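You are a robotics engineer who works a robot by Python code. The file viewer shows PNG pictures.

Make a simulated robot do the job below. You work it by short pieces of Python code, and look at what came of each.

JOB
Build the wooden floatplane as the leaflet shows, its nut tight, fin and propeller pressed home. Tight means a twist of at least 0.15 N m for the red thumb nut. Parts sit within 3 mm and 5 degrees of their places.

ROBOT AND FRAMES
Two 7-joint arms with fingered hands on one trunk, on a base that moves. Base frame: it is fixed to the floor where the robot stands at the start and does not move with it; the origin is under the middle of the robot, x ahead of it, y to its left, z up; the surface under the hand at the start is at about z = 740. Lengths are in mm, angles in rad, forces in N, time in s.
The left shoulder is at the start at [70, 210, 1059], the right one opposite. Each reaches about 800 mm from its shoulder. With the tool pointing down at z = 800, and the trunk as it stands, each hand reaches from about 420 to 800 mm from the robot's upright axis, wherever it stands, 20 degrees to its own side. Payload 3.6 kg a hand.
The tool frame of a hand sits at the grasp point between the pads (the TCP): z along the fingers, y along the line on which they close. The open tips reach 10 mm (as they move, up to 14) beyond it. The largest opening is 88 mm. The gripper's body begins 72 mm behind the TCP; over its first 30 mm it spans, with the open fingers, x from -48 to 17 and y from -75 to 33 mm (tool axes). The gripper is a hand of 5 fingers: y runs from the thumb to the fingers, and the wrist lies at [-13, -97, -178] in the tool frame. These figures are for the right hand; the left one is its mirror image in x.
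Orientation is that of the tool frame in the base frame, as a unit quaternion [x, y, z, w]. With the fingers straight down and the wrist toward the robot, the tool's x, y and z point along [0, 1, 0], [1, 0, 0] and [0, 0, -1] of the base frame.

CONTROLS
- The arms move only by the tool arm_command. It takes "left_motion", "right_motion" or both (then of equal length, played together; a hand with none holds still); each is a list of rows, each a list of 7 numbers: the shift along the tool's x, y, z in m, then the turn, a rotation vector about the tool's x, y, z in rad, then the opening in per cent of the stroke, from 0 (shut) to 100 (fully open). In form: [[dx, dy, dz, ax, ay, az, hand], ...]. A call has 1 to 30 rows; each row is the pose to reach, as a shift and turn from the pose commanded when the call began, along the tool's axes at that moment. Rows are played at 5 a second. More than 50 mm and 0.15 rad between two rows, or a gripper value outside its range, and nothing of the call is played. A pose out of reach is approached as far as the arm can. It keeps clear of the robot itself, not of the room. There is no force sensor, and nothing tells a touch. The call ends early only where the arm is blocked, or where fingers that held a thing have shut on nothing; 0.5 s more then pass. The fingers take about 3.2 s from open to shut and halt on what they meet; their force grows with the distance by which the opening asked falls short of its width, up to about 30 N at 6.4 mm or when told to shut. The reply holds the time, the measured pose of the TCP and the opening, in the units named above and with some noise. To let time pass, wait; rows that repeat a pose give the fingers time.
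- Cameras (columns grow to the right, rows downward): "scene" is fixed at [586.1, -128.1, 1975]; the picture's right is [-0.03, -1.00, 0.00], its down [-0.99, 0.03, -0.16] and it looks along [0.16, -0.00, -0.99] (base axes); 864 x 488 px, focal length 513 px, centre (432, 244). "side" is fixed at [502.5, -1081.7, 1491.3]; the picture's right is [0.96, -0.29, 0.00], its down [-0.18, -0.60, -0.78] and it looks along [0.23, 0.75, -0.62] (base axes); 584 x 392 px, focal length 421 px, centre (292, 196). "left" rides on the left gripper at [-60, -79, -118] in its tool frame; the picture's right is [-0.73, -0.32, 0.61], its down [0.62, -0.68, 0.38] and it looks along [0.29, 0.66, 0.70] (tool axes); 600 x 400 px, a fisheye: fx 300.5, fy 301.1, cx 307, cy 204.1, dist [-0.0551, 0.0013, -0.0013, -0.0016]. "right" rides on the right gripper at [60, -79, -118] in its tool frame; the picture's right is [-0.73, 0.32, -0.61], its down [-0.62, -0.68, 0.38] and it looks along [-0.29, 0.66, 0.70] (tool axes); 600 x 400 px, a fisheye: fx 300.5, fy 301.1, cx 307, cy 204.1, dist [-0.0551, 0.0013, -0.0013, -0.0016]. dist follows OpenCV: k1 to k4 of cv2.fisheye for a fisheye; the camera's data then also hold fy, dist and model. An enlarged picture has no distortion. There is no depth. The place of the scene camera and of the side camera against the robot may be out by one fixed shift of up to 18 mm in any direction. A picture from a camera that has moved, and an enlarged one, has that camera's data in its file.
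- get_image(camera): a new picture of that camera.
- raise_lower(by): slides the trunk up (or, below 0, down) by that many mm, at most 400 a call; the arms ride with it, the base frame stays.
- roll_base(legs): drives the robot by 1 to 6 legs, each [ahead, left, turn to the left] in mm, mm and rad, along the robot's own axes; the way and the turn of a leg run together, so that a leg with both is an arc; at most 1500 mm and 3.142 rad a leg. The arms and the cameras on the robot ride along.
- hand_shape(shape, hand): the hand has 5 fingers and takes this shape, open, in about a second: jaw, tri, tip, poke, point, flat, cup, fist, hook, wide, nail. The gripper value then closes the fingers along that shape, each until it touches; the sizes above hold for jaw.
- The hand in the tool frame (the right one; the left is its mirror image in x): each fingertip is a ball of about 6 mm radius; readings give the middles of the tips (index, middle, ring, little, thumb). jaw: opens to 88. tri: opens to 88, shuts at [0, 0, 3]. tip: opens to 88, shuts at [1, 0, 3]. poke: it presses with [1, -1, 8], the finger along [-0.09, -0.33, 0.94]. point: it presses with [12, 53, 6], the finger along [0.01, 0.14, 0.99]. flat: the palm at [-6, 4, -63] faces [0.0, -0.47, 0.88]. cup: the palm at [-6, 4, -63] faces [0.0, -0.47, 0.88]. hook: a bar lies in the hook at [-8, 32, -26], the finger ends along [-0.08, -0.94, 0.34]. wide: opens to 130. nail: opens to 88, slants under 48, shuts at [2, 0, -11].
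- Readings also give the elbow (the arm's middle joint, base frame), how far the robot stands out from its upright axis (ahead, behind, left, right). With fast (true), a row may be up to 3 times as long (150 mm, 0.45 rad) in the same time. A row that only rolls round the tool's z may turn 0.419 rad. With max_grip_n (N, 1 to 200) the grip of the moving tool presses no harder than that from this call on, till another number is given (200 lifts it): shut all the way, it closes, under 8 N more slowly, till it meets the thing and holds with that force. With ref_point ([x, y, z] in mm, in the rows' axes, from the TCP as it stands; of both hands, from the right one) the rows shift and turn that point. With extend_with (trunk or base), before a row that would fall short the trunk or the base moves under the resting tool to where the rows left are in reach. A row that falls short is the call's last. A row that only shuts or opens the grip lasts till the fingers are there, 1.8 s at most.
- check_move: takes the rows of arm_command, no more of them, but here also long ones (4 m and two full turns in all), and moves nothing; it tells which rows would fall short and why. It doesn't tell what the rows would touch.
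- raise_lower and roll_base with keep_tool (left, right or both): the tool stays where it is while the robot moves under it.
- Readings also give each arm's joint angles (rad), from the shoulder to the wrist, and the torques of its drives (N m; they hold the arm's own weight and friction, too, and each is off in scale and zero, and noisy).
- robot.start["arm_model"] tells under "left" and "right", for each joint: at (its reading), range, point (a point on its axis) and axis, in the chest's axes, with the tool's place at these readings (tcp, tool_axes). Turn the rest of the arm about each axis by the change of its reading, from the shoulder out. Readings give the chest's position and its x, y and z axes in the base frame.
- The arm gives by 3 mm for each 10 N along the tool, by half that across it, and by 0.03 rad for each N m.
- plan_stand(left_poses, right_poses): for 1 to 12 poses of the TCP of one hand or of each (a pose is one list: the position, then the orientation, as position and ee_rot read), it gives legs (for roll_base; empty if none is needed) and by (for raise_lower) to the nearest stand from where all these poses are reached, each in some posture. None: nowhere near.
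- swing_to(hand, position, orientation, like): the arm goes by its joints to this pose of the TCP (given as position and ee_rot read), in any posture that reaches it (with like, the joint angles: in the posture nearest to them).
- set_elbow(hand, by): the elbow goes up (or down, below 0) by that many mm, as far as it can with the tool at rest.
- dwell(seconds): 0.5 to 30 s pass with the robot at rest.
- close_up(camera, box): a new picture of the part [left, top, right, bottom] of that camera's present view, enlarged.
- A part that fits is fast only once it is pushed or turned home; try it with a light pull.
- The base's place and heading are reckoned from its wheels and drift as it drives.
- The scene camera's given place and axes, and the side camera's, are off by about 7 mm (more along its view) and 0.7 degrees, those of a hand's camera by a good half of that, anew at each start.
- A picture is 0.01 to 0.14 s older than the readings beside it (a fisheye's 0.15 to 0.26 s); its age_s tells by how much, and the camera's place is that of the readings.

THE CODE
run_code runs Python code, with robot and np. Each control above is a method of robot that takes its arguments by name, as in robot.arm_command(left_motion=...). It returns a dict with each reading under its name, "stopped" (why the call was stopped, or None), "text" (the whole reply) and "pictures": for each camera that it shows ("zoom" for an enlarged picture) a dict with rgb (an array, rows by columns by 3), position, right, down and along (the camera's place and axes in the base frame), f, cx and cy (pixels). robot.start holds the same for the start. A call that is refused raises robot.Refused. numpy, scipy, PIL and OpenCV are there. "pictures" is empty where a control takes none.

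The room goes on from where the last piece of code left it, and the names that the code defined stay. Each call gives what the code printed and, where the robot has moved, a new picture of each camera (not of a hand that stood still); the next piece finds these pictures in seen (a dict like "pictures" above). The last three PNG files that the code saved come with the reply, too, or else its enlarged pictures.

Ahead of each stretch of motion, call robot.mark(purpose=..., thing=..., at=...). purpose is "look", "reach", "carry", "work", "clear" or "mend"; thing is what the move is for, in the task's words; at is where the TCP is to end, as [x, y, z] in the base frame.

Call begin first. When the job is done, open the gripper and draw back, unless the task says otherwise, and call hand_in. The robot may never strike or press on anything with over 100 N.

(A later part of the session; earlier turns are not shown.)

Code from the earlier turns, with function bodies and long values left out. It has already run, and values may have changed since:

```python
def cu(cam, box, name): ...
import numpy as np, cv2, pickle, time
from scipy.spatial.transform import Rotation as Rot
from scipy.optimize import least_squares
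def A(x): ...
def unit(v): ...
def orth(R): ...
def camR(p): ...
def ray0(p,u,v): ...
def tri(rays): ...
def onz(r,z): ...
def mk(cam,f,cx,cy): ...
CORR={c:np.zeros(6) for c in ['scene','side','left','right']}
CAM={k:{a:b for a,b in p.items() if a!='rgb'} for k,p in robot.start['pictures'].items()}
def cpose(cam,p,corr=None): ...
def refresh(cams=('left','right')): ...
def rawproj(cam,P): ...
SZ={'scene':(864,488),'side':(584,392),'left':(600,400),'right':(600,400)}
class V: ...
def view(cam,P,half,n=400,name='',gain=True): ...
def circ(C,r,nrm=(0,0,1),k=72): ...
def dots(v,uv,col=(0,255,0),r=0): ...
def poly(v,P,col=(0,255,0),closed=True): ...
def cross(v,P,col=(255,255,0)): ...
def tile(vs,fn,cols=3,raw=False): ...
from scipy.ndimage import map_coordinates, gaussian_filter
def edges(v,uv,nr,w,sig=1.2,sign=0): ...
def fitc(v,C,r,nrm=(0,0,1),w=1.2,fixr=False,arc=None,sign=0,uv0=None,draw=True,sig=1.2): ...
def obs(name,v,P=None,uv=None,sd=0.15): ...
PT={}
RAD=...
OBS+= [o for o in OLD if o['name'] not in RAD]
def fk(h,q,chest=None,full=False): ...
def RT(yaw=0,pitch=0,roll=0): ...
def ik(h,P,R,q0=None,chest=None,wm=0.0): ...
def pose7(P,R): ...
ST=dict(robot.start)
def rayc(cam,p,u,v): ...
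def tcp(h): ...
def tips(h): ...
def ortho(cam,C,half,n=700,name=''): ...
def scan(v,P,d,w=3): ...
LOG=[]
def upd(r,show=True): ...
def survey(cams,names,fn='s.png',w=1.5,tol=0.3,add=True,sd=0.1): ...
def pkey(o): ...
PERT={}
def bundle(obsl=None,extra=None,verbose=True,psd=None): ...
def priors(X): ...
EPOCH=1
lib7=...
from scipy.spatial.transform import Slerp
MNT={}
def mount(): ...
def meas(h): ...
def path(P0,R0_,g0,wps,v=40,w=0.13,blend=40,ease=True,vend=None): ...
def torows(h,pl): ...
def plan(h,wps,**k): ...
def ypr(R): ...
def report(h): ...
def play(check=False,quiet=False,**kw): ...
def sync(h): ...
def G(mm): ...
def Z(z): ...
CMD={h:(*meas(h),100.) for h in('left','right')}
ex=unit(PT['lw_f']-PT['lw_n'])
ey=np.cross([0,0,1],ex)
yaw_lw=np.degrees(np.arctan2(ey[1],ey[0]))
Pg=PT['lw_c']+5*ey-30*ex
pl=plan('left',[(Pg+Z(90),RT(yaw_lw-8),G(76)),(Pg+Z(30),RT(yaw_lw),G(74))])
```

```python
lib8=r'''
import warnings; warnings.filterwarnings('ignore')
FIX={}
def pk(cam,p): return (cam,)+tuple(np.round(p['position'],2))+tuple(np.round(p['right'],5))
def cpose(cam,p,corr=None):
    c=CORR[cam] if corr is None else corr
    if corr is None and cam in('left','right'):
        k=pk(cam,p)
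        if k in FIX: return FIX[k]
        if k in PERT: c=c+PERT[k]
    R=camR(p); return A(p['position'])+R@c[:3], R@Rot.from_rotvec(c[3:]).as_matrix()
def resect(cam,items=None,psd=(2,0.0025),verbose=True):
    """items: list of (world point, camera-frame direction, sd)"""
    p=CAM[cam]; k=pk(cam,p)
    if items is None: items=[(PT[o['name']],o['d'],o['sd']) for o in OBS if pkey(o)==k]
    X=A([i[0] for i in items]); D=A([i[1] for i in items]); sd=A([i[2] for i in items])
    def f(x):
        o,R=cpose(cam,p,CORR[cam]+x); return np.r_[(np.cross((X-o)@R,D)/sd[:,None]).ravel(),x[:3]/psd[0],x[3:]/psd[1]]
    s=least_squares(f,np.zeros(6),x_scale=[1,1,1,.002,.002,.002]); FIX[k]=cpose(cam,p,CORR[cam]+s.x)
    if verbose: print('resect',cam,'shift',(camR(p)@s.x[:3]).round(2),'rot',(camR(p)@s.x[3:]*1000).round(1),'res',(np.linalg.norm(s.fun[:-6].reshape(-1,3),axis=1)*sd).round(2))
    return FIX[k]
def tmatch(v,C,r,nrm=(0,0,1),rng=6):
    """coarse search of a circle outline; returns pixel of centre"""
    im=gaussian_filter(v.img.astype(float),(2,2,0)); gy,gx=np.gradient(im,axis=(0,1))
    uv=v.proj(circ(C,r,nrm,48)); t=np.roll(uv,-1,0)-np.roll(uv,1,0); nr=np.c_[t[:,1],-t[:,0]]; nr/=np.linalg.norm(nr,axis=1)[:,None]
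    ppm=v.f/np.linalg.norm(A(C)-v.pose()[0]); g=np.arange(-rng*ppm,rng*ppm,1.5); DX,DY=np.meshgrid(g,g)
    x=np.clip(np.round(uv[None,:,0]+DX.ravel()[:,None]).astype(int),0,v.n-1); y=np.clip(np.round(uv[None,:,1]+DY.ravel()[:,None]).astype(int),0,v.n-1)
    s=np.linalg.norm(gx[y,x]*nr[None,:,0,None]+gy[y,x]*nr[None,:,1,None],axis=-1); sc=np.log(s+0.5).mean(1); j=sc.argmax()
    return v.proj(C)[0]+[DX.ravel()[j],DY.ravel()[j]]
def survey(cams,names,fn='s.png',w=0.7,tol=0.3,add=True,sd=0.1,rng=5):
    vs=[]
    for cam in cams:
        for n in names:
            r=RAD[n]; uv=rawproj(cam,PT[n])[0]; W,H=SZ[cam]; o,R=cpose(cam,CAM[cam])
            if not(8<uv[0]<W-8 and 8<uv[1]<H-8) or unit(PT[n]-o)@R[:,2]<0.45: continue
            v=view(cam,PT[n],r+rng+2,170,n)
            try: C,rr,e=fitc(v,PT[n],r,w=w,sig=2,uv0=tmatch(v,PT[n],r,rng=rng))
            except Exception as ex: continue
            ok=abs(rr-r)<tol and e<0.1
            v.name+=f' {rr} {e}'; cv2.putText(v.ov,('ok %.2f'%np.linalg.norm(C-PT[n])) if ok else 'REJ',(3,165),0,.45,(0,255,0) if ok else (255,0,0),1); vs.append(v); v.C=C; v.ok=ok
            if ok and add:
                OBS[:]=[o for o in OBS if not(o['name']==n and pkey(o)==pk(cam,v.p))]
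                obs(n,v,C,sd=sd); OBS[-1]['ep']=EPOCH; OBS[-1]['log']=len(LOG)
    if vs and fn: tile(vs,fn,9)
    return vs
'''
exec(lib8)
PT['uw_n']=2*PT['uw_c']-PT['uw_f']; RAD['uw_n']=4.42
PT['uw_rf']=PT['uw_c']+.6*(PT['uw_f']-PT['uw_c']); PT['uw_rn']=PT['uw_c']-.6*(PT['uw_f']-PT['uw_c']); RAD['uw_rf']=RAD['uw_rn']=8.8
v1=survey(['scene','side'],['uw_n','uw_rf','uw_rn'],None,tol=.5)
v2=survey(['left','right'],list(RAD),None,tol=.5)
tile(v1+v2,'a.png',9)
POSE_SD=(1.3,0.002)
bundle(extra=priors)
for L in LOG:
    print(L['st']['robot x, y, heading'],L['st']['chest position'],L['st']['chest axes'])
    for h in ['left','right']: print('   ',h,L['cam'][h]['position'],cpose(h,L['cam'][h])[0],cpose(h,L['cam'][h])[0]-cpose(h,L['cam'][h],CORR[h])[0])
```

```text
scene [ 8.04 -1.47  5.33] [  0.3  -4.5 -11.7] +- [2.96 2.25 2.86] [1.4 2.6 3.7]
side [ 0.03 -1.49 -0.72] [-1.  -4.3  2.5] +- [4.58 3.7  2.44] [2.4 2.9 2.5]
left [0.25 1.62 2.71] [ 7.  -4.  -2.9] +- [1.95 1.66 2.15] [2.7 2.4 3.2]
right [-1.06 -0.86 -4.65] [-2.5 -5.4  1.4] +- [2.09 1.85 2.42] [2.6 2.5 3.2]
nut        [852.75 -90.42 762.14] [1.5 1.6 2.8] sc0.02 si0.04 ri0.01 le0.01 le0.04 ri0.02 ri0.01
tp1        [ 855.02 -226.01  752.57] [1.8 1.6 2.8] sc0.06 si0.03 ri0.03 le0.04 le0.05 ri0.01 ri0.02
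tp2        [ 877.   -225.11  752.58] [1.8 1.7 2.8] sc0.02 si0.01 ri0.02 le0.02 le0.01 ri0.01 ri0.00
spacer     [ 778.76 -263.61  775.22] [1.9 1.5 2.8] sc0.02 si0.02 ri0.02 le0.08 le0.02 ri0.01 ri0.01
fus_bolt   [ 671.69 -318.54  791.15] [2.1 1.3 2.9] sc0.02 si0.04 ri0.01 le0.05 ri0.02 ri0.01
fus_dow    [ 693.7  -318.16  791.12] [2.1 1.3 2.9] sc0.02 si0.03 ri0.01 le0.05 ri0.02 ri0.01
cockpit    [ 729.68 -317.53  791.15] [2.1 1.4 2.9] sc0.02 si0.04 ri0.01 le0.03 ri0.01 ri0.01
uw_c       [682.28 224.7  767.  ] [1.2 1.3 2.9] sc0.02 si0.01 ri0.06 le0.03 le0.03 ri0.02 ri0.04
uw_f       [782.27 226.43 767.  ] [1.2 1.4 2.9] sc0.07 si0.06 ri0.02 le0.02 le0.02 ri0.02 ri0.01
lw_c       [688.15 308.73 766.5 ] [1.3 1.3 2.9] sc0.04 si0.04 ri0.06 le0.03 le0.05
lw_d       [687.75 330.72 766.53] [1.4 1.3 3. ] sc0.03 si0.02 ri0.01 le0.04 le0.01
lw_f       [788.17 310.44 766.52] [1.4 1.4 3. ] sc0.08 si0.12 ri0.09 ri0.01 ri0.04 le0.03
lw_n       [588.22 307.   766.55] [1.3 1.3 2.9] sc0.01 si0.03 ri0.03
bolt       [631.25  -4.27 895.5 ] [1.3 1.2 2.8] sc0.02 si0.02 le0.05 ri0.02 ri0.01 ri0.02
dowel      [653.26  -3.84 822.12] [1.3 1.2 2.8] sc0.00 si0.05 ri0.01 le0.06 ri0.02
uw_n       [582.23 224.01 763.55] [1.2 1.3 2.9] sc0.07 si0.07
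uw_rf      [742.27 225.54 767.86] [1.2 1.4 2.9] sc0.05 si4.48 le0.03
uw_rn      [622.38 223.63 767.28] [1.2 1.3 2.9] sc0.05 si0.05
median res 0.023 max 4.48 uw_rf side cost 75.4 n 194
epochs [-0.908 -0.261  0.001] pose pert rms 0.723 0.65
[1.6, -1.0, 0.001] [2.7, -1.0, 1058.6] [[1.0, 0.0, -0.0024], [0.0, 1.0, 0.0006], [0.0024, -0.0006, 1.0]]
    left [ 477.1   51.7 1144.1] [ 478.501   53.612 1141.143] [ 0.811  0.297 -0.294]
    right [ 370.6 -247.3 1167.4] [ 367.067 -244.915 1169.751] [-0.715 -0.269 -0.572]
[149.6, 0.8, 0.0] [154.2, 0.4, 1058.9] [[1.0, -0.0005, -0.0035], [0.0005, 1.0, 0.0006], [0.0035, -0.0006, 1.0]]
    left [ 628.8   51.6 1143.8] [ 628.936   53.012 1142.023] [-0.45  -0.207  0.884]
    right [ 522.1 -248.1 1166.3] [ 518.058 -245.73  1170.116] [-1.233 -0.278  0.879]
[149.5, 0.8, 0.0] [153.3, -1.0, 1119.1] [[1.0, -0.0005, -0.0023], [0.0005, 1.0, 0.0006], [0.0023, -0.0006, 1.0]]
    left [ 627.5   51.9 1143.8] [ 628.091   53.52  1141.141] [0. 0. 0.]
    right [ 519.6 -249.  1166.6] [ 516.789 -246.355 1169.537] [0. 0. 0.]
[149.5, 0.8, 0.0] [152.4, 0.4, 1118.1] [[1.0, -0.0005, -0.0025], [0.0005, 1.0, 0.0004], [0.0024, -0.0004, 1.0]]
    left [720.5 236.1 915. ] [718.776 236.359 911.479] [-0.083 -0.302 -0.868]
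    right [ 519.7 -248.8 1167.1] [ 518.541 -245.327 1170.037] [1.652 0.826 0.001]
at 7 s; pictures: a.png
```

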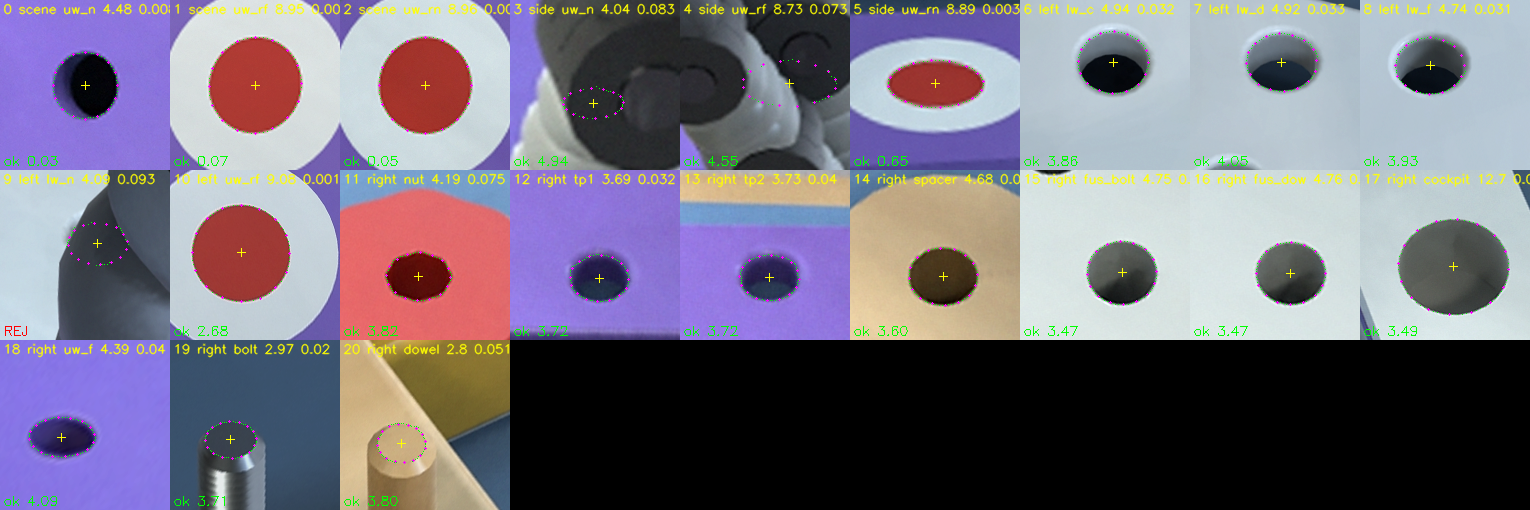

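```python
OBS[:]=[o for o in OBS if not(o['cam']=='side' and o['name'] in('uw_n','uw_rf'))]
RAD['uw_rf']=RAD['uw_rn']=9.0
bundle(extra=priors,verbose=['bolt','lw_c'])
lib9=r'''
TOFF={'left':np.zeros(3),'right':np.zeros(3)}
def hand(h):
    """true TCP pose in the calibrated world, from the hand camera's (resected) pose"""
    mount(); o,R=cpose(h,CAM[h]); c=CORR[h]; Rg=R@Rot.from_rotvec(c[3:]).as_matrix().T; og=o-Rg@c[:3]
    Rt=Rg@MNT[h][1].T; return og-Rt@MNT[h][0]+Rt@TOFF[h],Rt
def wtips(h):
    P,R=hand(h); return P+A(ST[h+'_fingertips'])@R.T
def ball(v,C,r=6,col=(0,255,0)):
    for c in np.atleast_2d(C): dots(v,v.proj(circ(c,r,c-v.pose()[0],36)),col,0 if v.n<300 else 1)
'''
exec(lib9)
T=wtips('left'); print(hand('left')[0],ypr(hand('left')[1]),T)
vs=[]
for cam,P,hf in [('left',T[4],15),('left',T[1],28),('side',T.mean(0),60),('scene',T.mean(0),70)]:
    v=view(cam,P,hf,550); ball(v,T); vs.append(v)
T=wtips('right')
for cam,P,hf in [('right',T[1],28),('side',T.mean(0)-[25,0,0],65)]:
    v=view(cam,P,hf,550); ball(v,T); vs.append(v)
tile(vs,'a.png',3)
```

```text
scene [ 7.67 -1.16  5.3 ] [  0.6  -4.2 -11.8] +- [2.96 2.27 2.86] [1.5 2.6 3.7]
side [ 0.02 -1.76 -0.98] [-1.3 -4.3  2.4] +- [4.58 3.72 2.45] [2.4 2.9 2.5]
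left [0.28 1.71 2.74] [ 7.2 -4.  -3.2] +- [1.95 1.66 2.15] [2.7 2.4 3.2]
right [-1.1  -0.9  -4.72] [-2.5 -5.2  1.2] +- [2.09 1.85 2.42] [2.6 2.5 3.2]
lw_c       [688.16 308.67 766.46] [1.3 1.3 3. ] sc0.04 si0.04 ri0.06 le0.03 le0.05
bolt       [631.25  -4.26 895.51] [1.3 1.2 2.8] sc0.01 si0.02 le0.05 ri0.02 ri0.01 ri0.02
median res 0.022 max 0.13 lw_f side cost 25.5 n 188
epochs [-0.929 -0.275  0.001] pose pert rms 0.728 0.66
[658.714 313.634 796.694] [90.787  0.301  0.305] [[663.604 357.091 793.837]
 [649.217 355.891 793.419]
 [635.314 357.115 796.285]
 [622.205 355.707 810.062]
 [660.508 269.745 795.118]]
at 7 s; pictures: a.png
```

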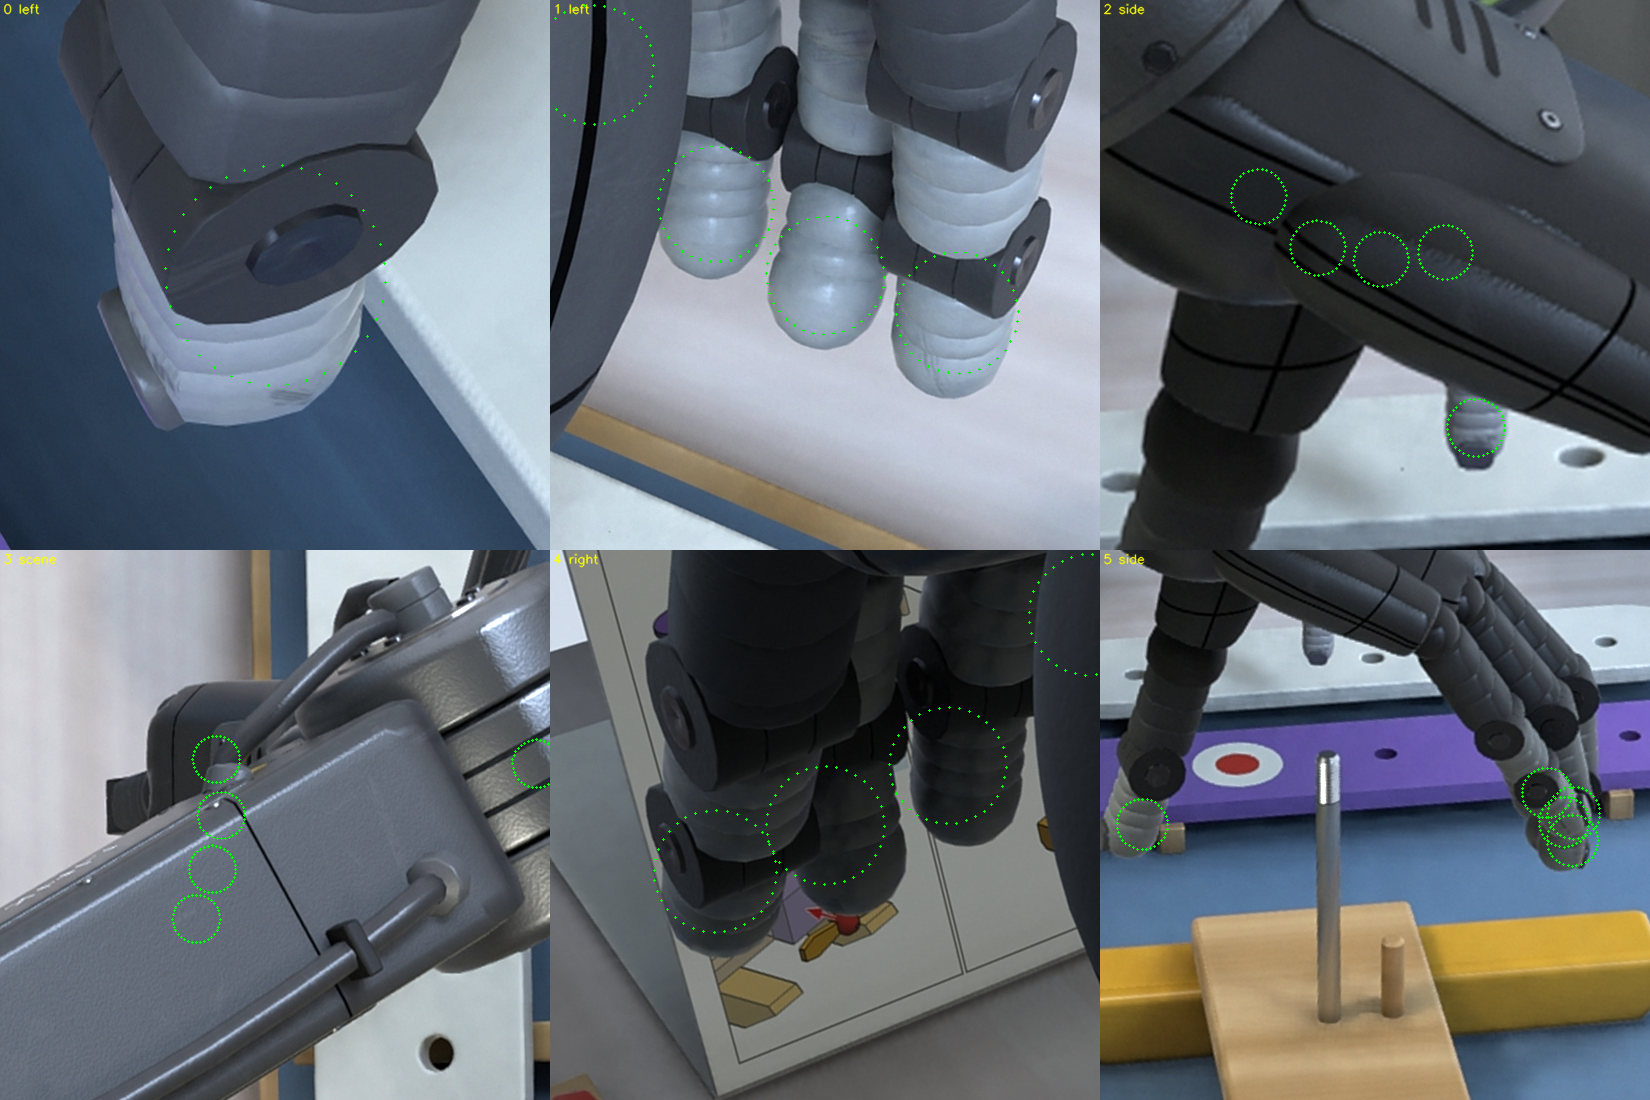

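```python
def fit_toff(h,items):
    P,R=hand(h); M=np.eye(3)*0.01; b=np.zeros(3)
    for v,i,uv in items:
        o,d=v.ray(*uv); X=P+R@A(ST[h+'_fingertips'][i]); Pm=np.eye(3)-np.outer(d,d); M+=R.T@Pm@R; b+=R.T@Pm@(o-X)
    t=np.linalg.solve(M,b)
    print(h,t,[round(float(np.linalg.norm(np.cross(P+R@(A(ST[h+'_fingertips'][i])+t)-v.ray(*uv)[0],v.ray(*uv)[1]))),2) for v,i,uv in items]); return t
TOFF['left']=fit_toff('left',[(vs[1],0,(401,339)),(vs[1],1,(274,292)),(vs[1],2,(163,225)),(vs[0],4,(247,310)),(vs[2],4,(376,434))])
TOFF['right']=fit_toff('right',[(vs[4],0,(165,348)),(vs[4],1,(298,308)),(vs[4],2,(417,240)),(vs[5],4,(35,282)),(vs[5],2,(465,298))])
lib10=r'''
def sync(h): CMD[h]=(*hand(h),CMD[h][2])
def report(h):
    P,R=hand(h); print(h,'at',P.round(1),'ypr',ypr(R).round(2),'w',ST[h+'_width'],'| hand-cmd',(P-CMD[h][0]).round(1),(Rot.from_matrix(R@CMD[h][1].T).as_rotvec()*1000).round(0),'read',ST[h+'_position'],'\n   q',ST[h+'_joint angles'],'elbow',ST[h+'_elbow'],'tq',ST[h+'_joint torques'],'chest',ST['chest position'],'t',ST['clock'],'\n   tips',ST[h+'_fingertips'])
def mark(p,t,at): robot.mark(purpose=p,thing=t,at=[round(float(x),1) for x in at])
'''
exec(lib10)
ex=unit(PT['lw_f']-PT['lw_n']); ex[2]=0; ey=np.cross([0,0,1],ex); yaw_lw=np.degrees(np.arctan2(ey[1],ey[0]))
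v=view('left',PT['lw_c']-24*ey+20*ex,25,500); print('thick',6+scan(v,PT['lw_c']-24*ey+20*ex-Z(6),[0,0,-1])[0]); cross(v,A([PT['lw_c']-24*ey+20*ex-Z(z) for z in(0,6)])); tile([v],'a.png')
print(hand('left')[0])
```

```text
left [-0.445 -1.733  1.236] [0.58, 0.5, 0.28, 0.33, 0.72]
right [-0.387 -2.052  2.083] [1.31, 1.26, 0.74, 0.36, 0.44]
thick 6.41
[659.176 311.9   795.465]
at 7 s; pictures: a.png
```

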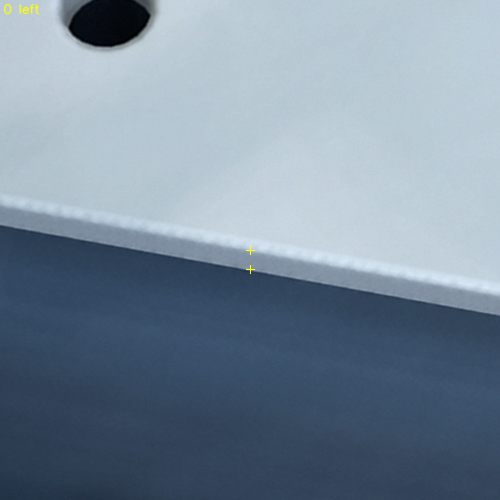

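```python
sync('left')
Pg=PT['lw_c']+5*ey-30*ex-Z(1.8)
mark('reach','lower wing',Pg)
r=play(left=plan('left',[(Pg,RT(yaw_lw),None)],v=18))
survey(['left'],['lw_c','lw_d','lw_f','uw_rf','uw_c','uw_f'],'a.png'); resect('left'); report('left'); print(Pg)
```

```text
EXTRA {"left joints allow a turn about the tool's z of": [1.92, -0.698]}
left at [657.5 312.1 765. ] ypr [91.31 -0.29 -0.18] w 72.4 | hand-cmd [-0.6 -1.   0.4] [ 5. -3.  6.] read [658.7, 313.1, 765.3] 
   q [1.761, 0.555, -2.477, 1.592, 1.375, -1.328, 2.677] elbow [491.4, 357.3, 1147.6] tq [14.01, -1.06, 3.83, 0.4, -0.22, -0.48, -0.01] chest [153.0, -0.5, 1120.4] t 8.5 
   tips [[-5.5, 43.4, 2.6], [8.9, 42.4, 3.1], [22.8, 43.8, 0.3], [36.0, 42.5, -13.4], [-1.2, -43.9, 1.8]]
resect left shift [ 0.66  0.65 -0.61] rot [0.1 0.3 0.6] res [0.04 0.03 0.02 0.02]
left at [658.1 312.8 764.5] ypr [91.35 -0.3  -0.17] w 72.4 | hand-cmd [ 0.  -0.4 -0.2] [ 5. -3.  6.] read [658.7, 313.1, 765.3] 
   q [1.761, 0.555, -2.477, 1.592, 1.375, -1.328, 2.677] elbow [491.4, 357.3, 1147.6] tq [14.01, -1.06, 3.83, 0.4, -0.22, -0.48, -0.01] chest [153.0, -0.5, 1120.4] t 8.5 
   tips [[-5.5, 43.4, 2.6], [8.9, 42.4, 3.1], [22.8, 43.8, 0.3], [36.0, 42.5, -13.4], [-1.2, -43.9, 1.8]]
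[658.077 313.147 764.662]
at 9 s; pictures: scene, left, side, a.png
```

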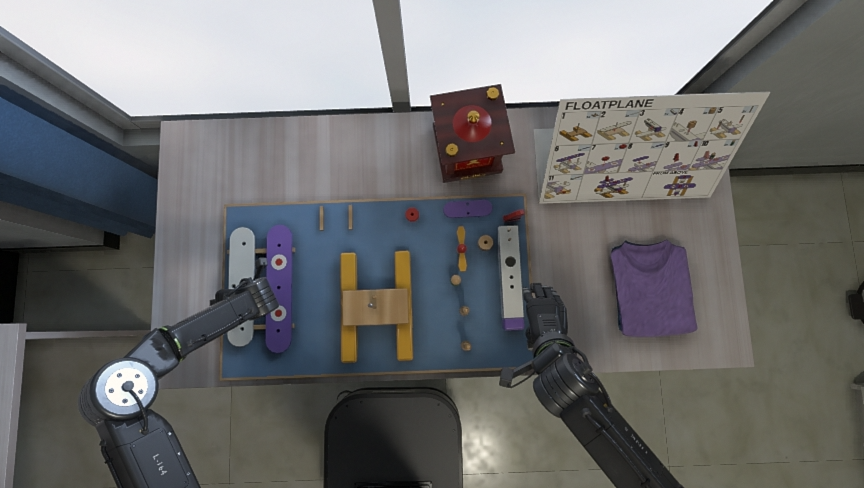

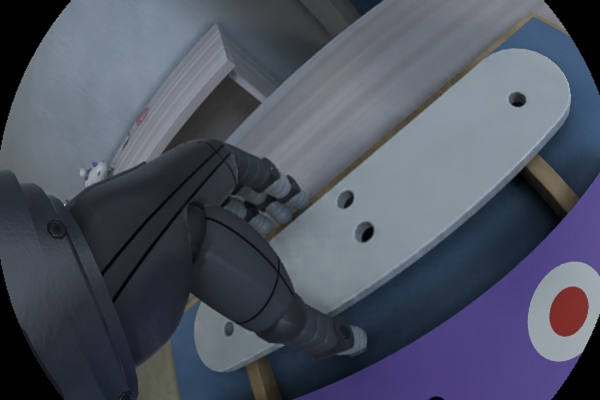

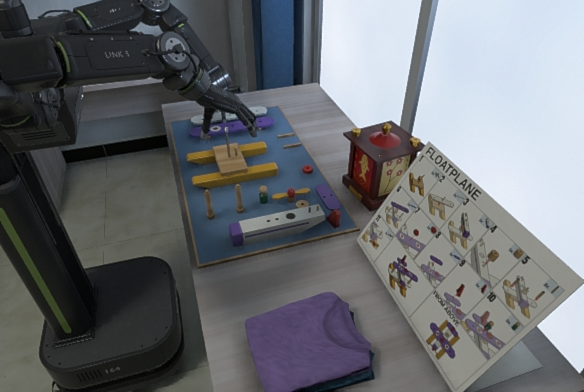

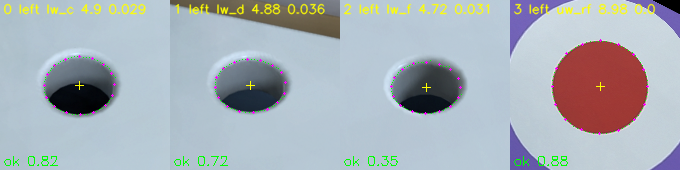

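```python
lib11=r'''
def grip(h,g,n=None,quiet=False):
    kw={} if n is None else {'max_grip_n':n}
    return play(**{h:[(CMD[h][0],CMD[h][1],g)]},quiet=quiet,**kw)
def Rz(d): return Rot.from_euler('z',d,degrees=True).as_matrix()
def rv(R): return np.degrees(Rot.from_matrix(R).as_rotvec())
def yt(R):
    """yaw, and lean of the part's z toward x and y (deg)"""
    return A([np.degrees(np.arctan2(R[1,0],R[0,0])),np.degrees(R[0,2]),np.degrees(R[1,2])]).round(2)
def seecirc(cam,C,r,nrm=(0,0,1),name='',rng=4,tol=.35,w=.7,arc=None,fixr=False,n=170):
    uv=rawproj(cam,C)[0]; W,H=SZ[cam]; o,R=cpose(cam,CAM[cam])
    if not(4<uv[0]<W-4 and 4<uv[1]<H-4) or unit(C-o)@R[:,2]<0.45: return None
    v=view(cam,C,r+rng+2,n,name)
    try: C2,rr,e=fitc(v,C,r,nrm,w=w,sig=2,uv0=tmatch(v,C,r,nrm,rng=rng) if rng>0 else None,arc=arc,fixr=fixr)
    except Exception as ex_: v.ok=False; return v
    v.ok=bool(abs(rr-r)<tol and e<0.1); v.C=C2; v.r=rr; v.uv=v.proj(C2)[0]; v.name+=f' {rr} {e}'
    cv2.putText(v.ov,('ok %.2f'%np.linalg.norm(C2-C)) if v.ok else 'REJ',(3,n-5),0,.45,(0,255,0) if v.ok else (255,0,0),1)
    return v
def seepart(model,pose,cams,names=None,**k):
    vs=[]
    for cam in cams:
        for n,(X,r,*nr) in model.items():
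            if names and n not in names: continue
            v=seecirc(cam,pose[0]+pose[1]@A(X),r,pose[1]@A(nr[0] if nr else [0,0,1]),n,**k)
            if v is not None: v.X=A(X); vs.append(v)
    return vs
def fitpart(vs,pose,sp=3,sr=0.03,sd=0.07,skip=(),verbose=True):
    vs=[v for i,v in enumerate(vs) if v.ok and i not in skip]; rs=[v.ray(*v.uv) for v in vs]
    def f(x):
        R=Rot.from_rotvec(x[3:]).as_matrix()@pose[1]
        return np.r_[np.concatenate([np.cross(pose[0]+x[:3]+R@v.X-o,d)/sd for v,(o,d) in zip(vs,rs)]),x[:3]/sp,x[3:]/sr]
    s=least_squares(f,np.zeros(6),x_scale=[1,1,1,.01,.01,.01]); sg=np.sqrt(np.diag(np.linalg.inv(s.jac.T@s.jac)))
    out=(pose[0]+s.x[:3],Rot.from_rotvec(s.x[3:]).as_matrix()@pose[1])
    if verbose: print('part at',out[0].round(2),'yaw/lean',yt(out[1]),'moved',s.x[:3].round(2),np.degrees(s.x[3:]).round(2),'+-',sg[:3].round(2),np.degrees(sg[3:]).round(2),'res',(np.linalg.norm(s.fun[:-6].reshape(-1,3),axis=1)*sd).round(2))
    return out
def rel(a,b): return a[1].T@(b[0]-a[0]),a[1].T@b[1]
def comp(a,b): return a[0]+a[1]@b[0],a[1]@b[1]
def inv(a): return -a[1].T@a[0],a[1].T
'''
exec(lib11)
# part frames: origin at bolt hole top, x toward the tail, y left
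M_lw={'c':([0,0,0],4.85),'d':([22,0,0],4.85),'f':([0,-100,0],4.68),'n':([0,100,0],4.68)}
lw=(PT['lw_c'].copy(),Rz(yaw_lw))
r=grip('left',0,18)
survey(['left'],['uw_rf','uw_c','uw_f'],None); resect('left')
vs=seepart(M_lw,lw,['left','scene','side']); tile(vs,'a.png',6)
```

```text
EXTRA {"left joints allow a turn about the tool's z of": [1.92, -0.698]}
left at [657.5 311.7 764.9] ypr [91.26 -0.25 -0.19] w 49.0 | hand-cmd [-0.5 -1.4  0.2] [ 4. -3.  5.] read [658.6, 312.8, 765.2] 
   q [1.761, 0.555, -2.477, 1.592, 1.375, -1.328, 2.677] elbow [491.4, 357.3, 1147.6] tq [14.65, -0.05, 3.56, 0.24, -0.2, -0.43, -0.06] chest [153.0, -0.5, 1120.4] t 10.1 
   tips [[-4.5, 34.4, 3.4], [8.2, 34.2, 3.7], [22.9, 34.5, -0.3], [35.2, 30.1, -10.1], [-1.3, -30.9, 3.5]]
resect left shift [0.4  0.68 0.03] rot [ 0.1 -0.1  0. ] res [0.]
at 10 s; pictures: scene, left, side, a.png
```

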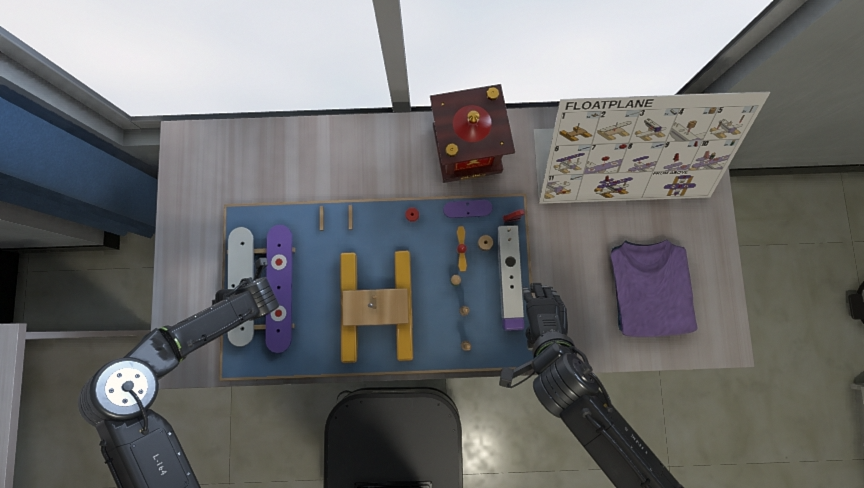

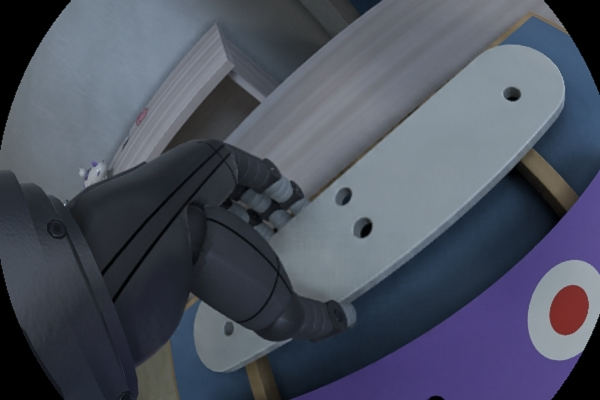

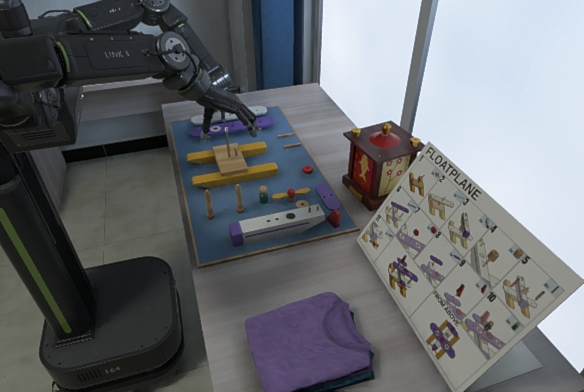

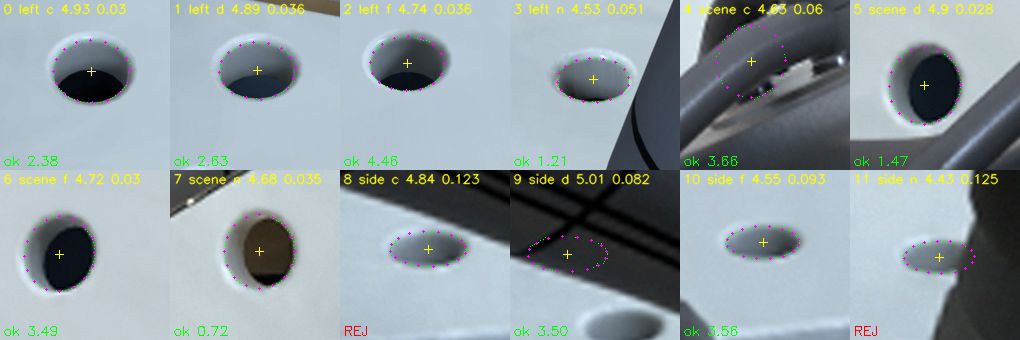

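```python
lw=fitpart(vs,lw,skip=(4,9))
H=hand('left'); ih=rel(H,lw); print(ih[0])
d=PT['dowel']-PT['bolt']; yaw_p=np.degrees(np.arctan2(d[1],d[0])); print('plane yaw',yaw_p)
tgt=(PT['bolt']+Z(7+9),Rz(yaw_p)); T=comp(tgt,inv(ih)); print(T[0],ypr(T[1]))
mark('carry','lower wing',T[0]-Z(110))
P0=CMD['left'][0]
pl=plan('left',[(P0+Z(50),None,None),([650,235,935],RT(62),None),(T[0]+[0,8,25],T[1],None),(T[0],T[1],None)],v=[22,38,38,18],w=0.12,blend=[30,60,25])
r=play(left=pl)
for n in ['lw_c','lw_d','lw_f','lw_n']: RAD.pop(n)
v1=survey(['left','right'],list(RAD),None,rng=4)
lw=comp(hand('left'),ih)
tile(v1,'a.png',9)
```

```text
part at [688.57 309.99 767.49] yaw/lean [92.24  0.34 -0.58] moved [0.41 1.32 1.03] [0.59 0.34 1.24] +- [0.03 0.04 0.06] [0.28 0.04 0.03] res [0.39 0.19 0.47 0.25 0.31 0.19 0.24 0.42]
[-30.568  -3.107  -2.462]
plane yaw 1.0619971400137866
[634.295  26.289 908.754] [ 0.082  0.33  -0.527]
EXTRA {"left joints allow a turn about the tool's z of": [0.873, -1.571]}
left at [631.5  25.  907. ] ypr [ 0.36 -0.01 -0.32] w 49.3 | hand-cmd [-2.8 -1.3 -1.8] [ 4. -6.  5.] read [635.3, 26.4, 908.8] 
   q [2.086, 0.297, -2.225, 2.053, 1.08, -1.044, 1.943] elbow [492.5, 279.6, 1249.6] tq [13.04, 0.56, 5.02, -0.54, -0.49, -0.25, -0.02] chest [152.0, -0.8, 1118.6] t 14.4 
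   tips [[-4.5, 34.4, 3.4], [8.2, 34.2, 3.7], [21.4, 34.8, -0.1], [35.2, 30.1, -10.1], [0.9, -31.3, 2.1]]
at 14 s; pictures: scene, left, side, a.png
```

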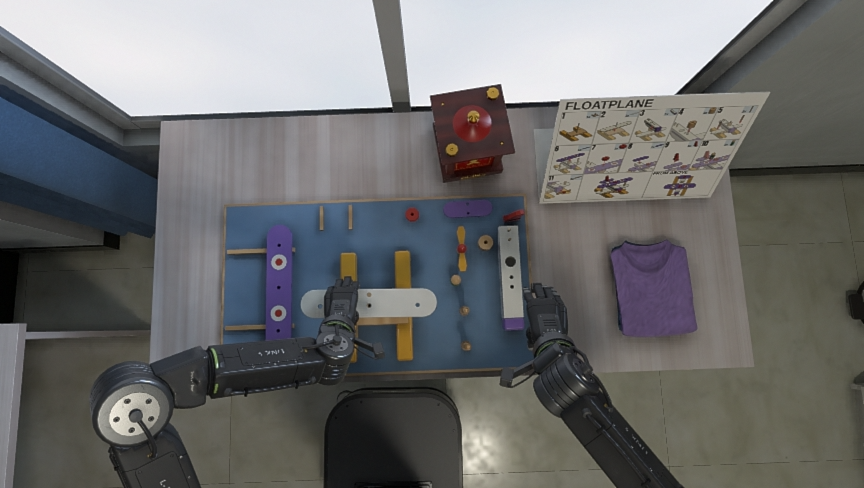

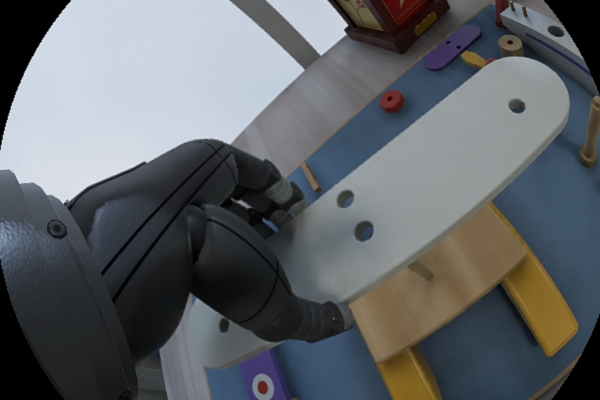

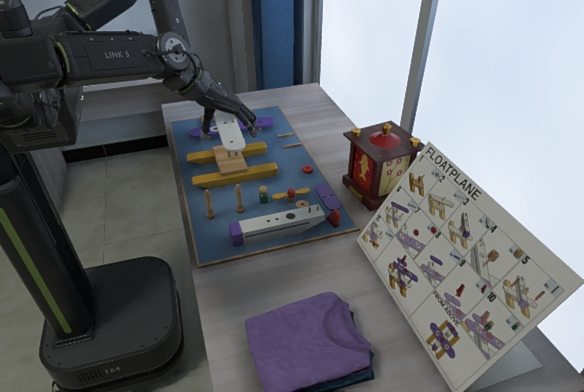

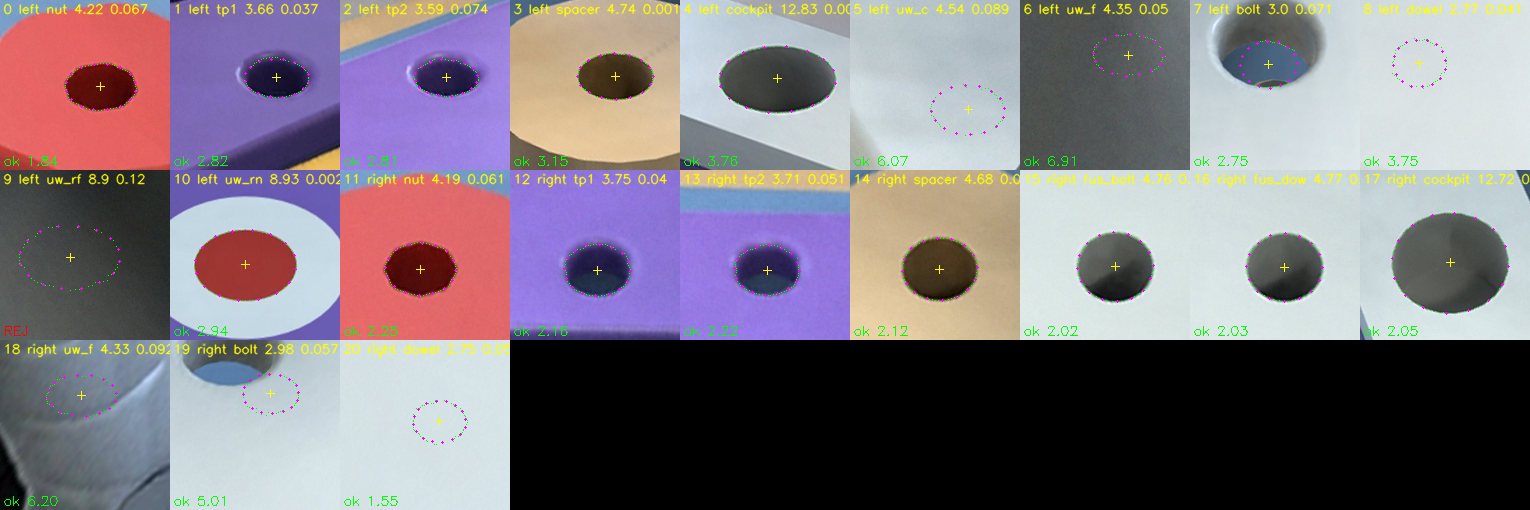

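```python
lib12=r'''
def quality(v,C,r,nrm=(0,0,1)):
    im=gaussian_filter(v.img.astype(float),(2,2,0)); gy,gx=np.gradient(im,axis=(0,1))
    uv=v.proj(circ(C,r,nrm,72)); t=np.roll(uv,-1,0)-np.roll(uv,1,0); t/=np.linalg.norm(t,axis=1)[:,None]; nr=np.c_[t[:,1],-t[:,0]]
    x=np.clip(np.round(uv[:,0]).astype(int),0,v.n-1); y=np.clip(np.round(uv[:,1]).astype(int),0,v.n-1)
    gn=np.linalg.norm(gx[y,x]*nr[:,:1]+gy[y,x]*nr[:,1:],axis=1); gt=np.linalg.norm(gx[y,x]*t[:,:1]+gy[y,x]*t[:,1:],axis=1)
    return float(np.mean((gn>1.5)&(gt<0.45*gn)))
def seecirc(cam,C,r,nrm=(0,0,1),name='',rng=4,tol=.35,w=.7,arc=None,fixr=False,n=170,qmin=0.68):
    uv=rawproj(cam,C)[0]; W,H=SZ[cam]; o,R=cpose(cam,CAM[cam])
    if not(4<uv[0]<W-4 and 4<uv[1]<H-4) or unit(C-o)@R[:,2]<0.45: return None
    v=view(cam,C,r+max(rng,2)+2,n,name)
    try:
        C2,rr,e=fitc(v,C,r,nrm,w=w,sig=2,uv0=tmatch(v,C,r,nrm,rng=rng) if rng>0 else None,arc=arc,fixr=fixr); q=quality(v,C2,rr,nrm)
    except Exception as ex_: v.ok=False; return v
    v.ok=bool(abs(rr-r)<tol and e<0.14 and q>qmin); v.C=C2; v.r=rr; v.uv=v.proj(C2)[0]; v.name+=f' {rr}'
    cv2.putText(v.ov,(('ok %.2f'%np.linalg.norm(C2-C)) if v.ok else 'REJ')+' q%.2f'%q,(3,n-5),0,.45,(0,255,0) if v.ok else (255,0,0),1)
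    return v
def survey(cams,names=None,fn=None,add=True,sd=0.1,**k):
    vs=[]
    for cam in cams:
        for n in (names or list(RAD)):
            v=seecirc(cam,PT[n],RAD[n],name=n,**k)
            if v is None: continue
            vs.append(v)
            if add and (v.ok or cam in('left','right')): OBS[:]=[o for o in OBS if not(o['name']==n and pkey(o)==pk(cam,v.p))]
            if v.ok and add: obs(n,v,v.C,sd=sd); OBS[-1]['ep']=EPOCH; OBS[-1]['log']=len(LOG)
    if vs and fn: tile(vs,fn,9)
    return vs
def locate(*hs,**k):
    vs=survey(hs,**k)
    for h in hs:
        ok=[v.name.split()[0] for v in vs if v.ok and v.cam==h]; print(h,'sees',ok)
        if ok: resect(h)
    return vs
'''
exec(lib12)
v1=survey(['left','right'])
FIX.clear(); bundle(extra=priors)
TOFFOLD=dict(TOFF)
print(hand('left')[0])
lw=comp(hand('left'),ih)
vs=seepart(M_lw,lw,['left','scene','side','right'],rng=6); tile(vs,'a.png',8)
lw=fitpart(vs,lw)
```

```text
scene [ 7.45 -0.36  5.1 ] [  0.4  -3.8 -11.2] +- [2.52 2.15 2.84] [1.4 2.2 3.5]
side [-1.6  -2.05 -1.44] [-1.7 -3.7  2.8] +- [4.41 3.33 2.36] [1.9 2.8 2.4]
left [0.08 1.71 3.23] [ 6.7 -3.5 -2. ] +- [1.82 1.43 2.07] [2.5 2.1 2.9]
right [-1.36 -0.85 -5.1 ] [-3.1 -4.5  1.6] +- [1.98 1.71 2.32] [2.5 2.3 2.9]
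nut        [851.83 -90.77 762.18] [1.2 1.4 2.8] sc0.03 si0.04 ri0.01 le0.00 le0.03 ri0.02 ri0.00 le0.04 ri0.00
tp1        [ 854.01 -226.38  752.7 ] [1.6 1.4 2.8] sc0.06 si0.03 ri0.03 le0.03 le0.06 ri0.01 ri0.02 le0.02 ri0.03
tp2        [ 875.99 -225.49  752.7 ] [1.6 1.5 2.8] sc0.02 si0.01 ri0.02 le0.01 le0.01 ri0.01 ri0.01 le0.00 ri0.01
spacer     [ 777.72 -263.91  775.39] [1.7 1.2 2.8] sc0.03 si0.03 ri0.02 le0.08 le0.01 ri0.02 ri0.01 le0.05 ri0.02
fus_bolt   [ 670.61 -318.77  791.35] [1.9 1.  2.8] sc0.01 si0.03 ri0.01 le0.05 ri0.02 ri0.01 ri0.00
fus_dow    [ 692.62 -318.4   791.32] [1.9 1.  2.8] sc0.02 si0.02 ri0.01 le0.05 ri0.02 ri0.01 ri0.01
cockpit    [ 728.59 -317.8   791.35] [1.9 1.1 2.8] sc0.02 si0.05 ri0.01 le0.02 ri0.02 ri0.01 le0.05 ri0.00
uw_c       [681.55 224.45 766.84] [0.9 1.  2.8] sc0.03 si0.01 ri0.06 le0.03 le0.04 ri0.02 ri0.04
uw_f       [781.54 226.12 766.84] [0.9 1.2 2.8] sc0.07 si0.05 ri0.02 le0.02 le0.01 ri0.02 ri0.01
lw_c       [687.48 308.48 766.29] [1.  1.  2.9] sc0.04 si0.05 ri0.06 le0.03 le0.05 le0.03
lw_d       [687.09 330.48 766.29] [1.  1.  2.9] sc0.02 si0.01 ri0.02 le0.04 le0.01 le0.02
lw_f       [787.5  310.12 766.31] [1.  1.2 2.9] sc0.08 si0.12 ri0.09 ri0.01 ri0.04 le0.04 le0.02
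lw_n       [587.54 306.81 766.34] [1.  0.9 2.9] sc0.02 si0.04 ri0.03
bolt       [630.36  -4.4  895.52] [1.  0.9 2.8] sc0.02 si0.02 le0.05 ri0.02 ri0.01 ri0.02
dowel      [652.38  -4.03 822.12] [1.  0.9 2.8] sc0.01 si0.06 ri0.02 le0.08 ri0.02
uw_rf      [741.55 225.29 767.53] [0.9 1.1 2.9] sc0.04 le0.04 le0.01 le0.00
uw_rn      [621.64 223.41 767.11] [0.8 0.9 2.8] sc0.04 si0.05 le0.03
median res 0.022 max 0.12 lw_f side cost 33.9 n 224
epochs [-0.037 -0.059  0.001] pose pert rms 0.731 0.8
[632.847  25.642 906.809]
part at [629.6   -4.28 907.55] yaw/lean [-0.27  0.23 -2.34] moved [-0.33  0.66 -1.83] [ 2.    0.53 -1.6 ] +- [0.02 0.03 0.06] [0.05 0.2  0.02] res [0.46 0.45 0.2  0.51 0.49 0.36 0.27 0.29 0.32 0.15 0.34 0.37 0.5 ]
at 14 s; pictures: a.png
```

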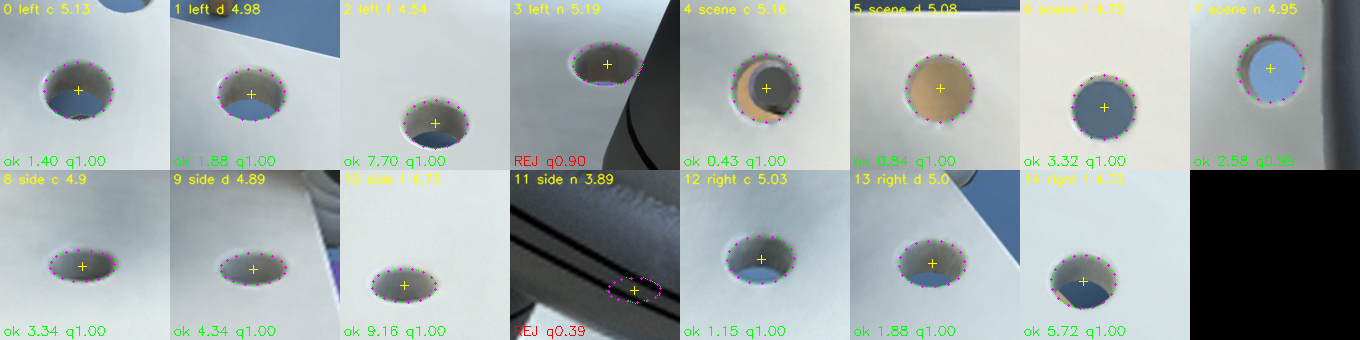

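```python
for n in M_lw:
    rs=[v.ray(*v.uv) for v in vs if v.name.split()[0]==n and (v.ok or v.cam=='left')]
    print(n,*tri(rs),lw[0]+lw[1]@A(M_lw[n][0]))
lw=fitpart(vs,lw)
print(lw[1]@lw[1].T)
```

```text
c [629.622  -4.306 907.618] [0.45  0.497 0.335 0.314] [629.598  -4.278 907.548]
d [651.602  -4.345 907.43 ] [0.42  0.524 0.317 0.354] [651.598  -4.383 907.455]
f [ 629.099 -104.121  903.417] [0.117 0.429 0.162 0.445] [ 629.108 -104.194  903.465]
n [629.868  95.131 913.049] [0.13 0.13] [630.089  95.637 911.631]
part at [629.6   -4.28 907.55] yaw/lean [-0.27  0.24 -2.34] moved [ 0. -0.  0.] [0.   0.01 0.  ] +- [0.02 0.03 0.06] [0.05 0.2  0.02] res [0.46 0.45 0.2  0.51 0.49 0.36 0.27 0.29 0.32 0.15 0.34 0.37 0.5 ]
[[ 1. -0.  0.]
 [-0.  1. -0.]
 [ 0. -0.  1.]]
at 14 s; pictures: none, as the robot has not moved
```

```python
for n in 'cdf':
    for pair in (('left','right'),('scene','side')):
        rs=[v.ray(*v.uv) for v in vs if v.name.split()[0]==n and v.cam in pair]
        print(n,pair,*tri(rs))
time.sleep(1.5)
refresh(); print(CAM['left']['position'],LOG[-1]['cam']['left']['position'])
vs=seepart(M_lw,lw,['left','scene','side','right'],rng=3); tile(vs,'a.png',8)
for n in 'cdf':
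    for pair in (('left','right'),('scene','side')):
        rs=[v.ray(*v.uv) for v in vs if v.name.split()[0]==n and v.cam in pair]
        print(n,pair,*tri(rs))
```

```text
c ('left', 'right') [629.706  -3.888 907.671] [0.056 0.056]
c ('scene', 'side') [629.58  -4.79 907.5 ] [0.004 0.004]
d ('left', 'right') [651.601  -3.955 907.542] [0.028 0.028]
d ('scene', 'side') [651.602  -4.867 907.365] [0.028 0.028]
f ('left', 'right') [ 628.867 -103.813  903.706] [0.006 0.006]
f ('scene', 'side') [ 629.163 -104.555  903.587] [0.026 0.026]
[ 554.3  -34.1 1026. ] [ 554.3  -34.1 1026. ]
c ('left', 'right') [629.753  -3.833 907.624] [0.036 0.036]
c ('scene', 'side') [629.558  -4.81  907.637] [0.006 0.006]
d ('left', 'right') [651.717  -3.862 907.395] [0.001 0.001]
d ('scene', 'side') [651.564  -4.852 907.46 ] [0.002 0.002]
f ('left', 'right') [ 628.827 -103.766  903.798] [0.013 0.013]
f ('scene', 'side') [ 629.23  -104.523  903.617] [0.009 0.009]
at 14 s; pictures: a.png
```

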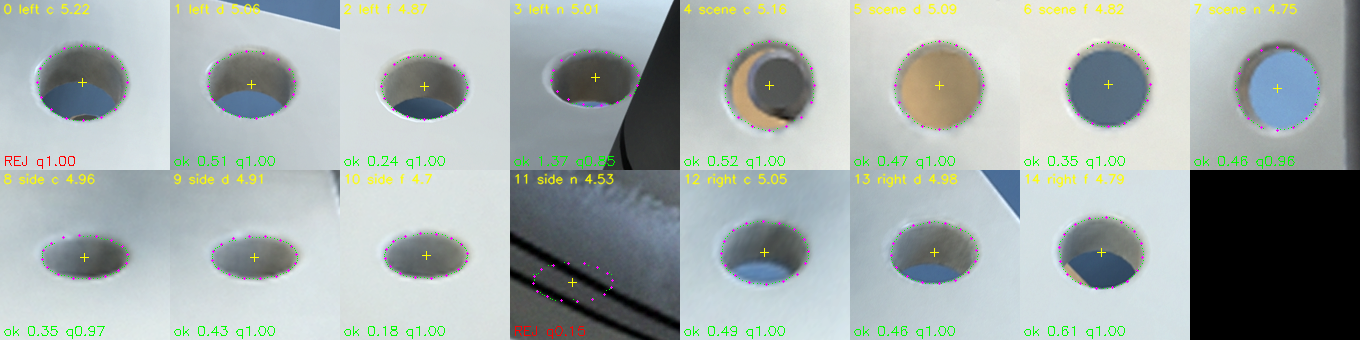

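```python
def dwell(s=1.0): return upd(robot.dwell(seconds=s))
dwell(1.0)
locate('left','right',rng=4); report('left')
vs=seepart(M_lw,lw,['left','scene','side','right'],rng=3,tol=.5); tile(vs,'a.png',8)
for n in 'cdf':
    for pair in (('left','right'),('scene','side')):
        rs=[v.ray(*v.uv) for v in vs if v.name.split()[0]==n and v.cam in pair]
        print(n,pair,*tri(rs))
lw=fitpart(vs,lw)
```

```text
left sees ['nut', 'tp1', 'tp2', 'spacer', 'cockpit', 'uw_rn']
resect left shift [ 1.15  0.01 -0.8 ] rot [-1.  -1.7 -0.4] res [0.03 0.05 0.04 0.04 0.04 0.01]
right sees ['nut', 'tp1', 'tp2', 'spacer', 'fus_bolt', 'fus_dow', 'cockpit']
resect right shift [0.89 0.5  0.08] rot [ 0.1 -0.5 -0.4] res [0.   0.04 0.02 0.03 0.   0.01 0.01]
left at [633.1  24.9 906.3] ypr [ 0.37 -0.09 -0.39] w 49.3 | hand-cmd [-1.2 -1.4 -2.5] [ 2. -7.  5.] read [635.4, 26.2, 908.7] 
   q [2.084, 0.297, -2.224, 2.053, 1.079, -1.044, 1.944] elbow [492.5, 279.6, 1249.6] tq [13.5, 1.0, 4.77, -0.23, -0.42, -0.2, -0.04] chest [152.1, -0.9, 1118.6] t 15.4 
   tips [[-4.5, 34.4, 3.4], [8.2, 34.2, 3.7], [21.4, 34.8, -0.1], [35.2, 30.1, -10.1], [0.0, -31.3, 3.0]]
c ('left', 'right') [629.697  -4.987 907.277] [0.067 0.067]
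c ('scene', 'side') [629.722  -5.242 907.576] [0.053 0.053]
d ('left', 'right') [651.767  -4.998 907.079] [0.024 0.024]
d ('scene', 'side') [651.66   -5.191 907.475] [0.03 0.03]
f ('left', 'right') [ 629.211 -104.876  903.602] [0.039 0.039]
f ('scene', 'side') [ 629.564 -104.961  903.694] [0.064 0.064]
part at [629.62  -5.04 907.41] yaw/lean [-0.08  0.25 -2.22] moved [ 0.02 -0.76 -0.14] [-0.13  0.01  0.2 ] +- [0.02 0.03 0.04] [0.03 0.17 0.02] res [0.07 0.03 0.15 0.05 0.25 0.14 0.16 0.25 0.09 0.09 0.14 0.09 0.13 0.29]
at 15 s; pictures: scene, side, a.png
```

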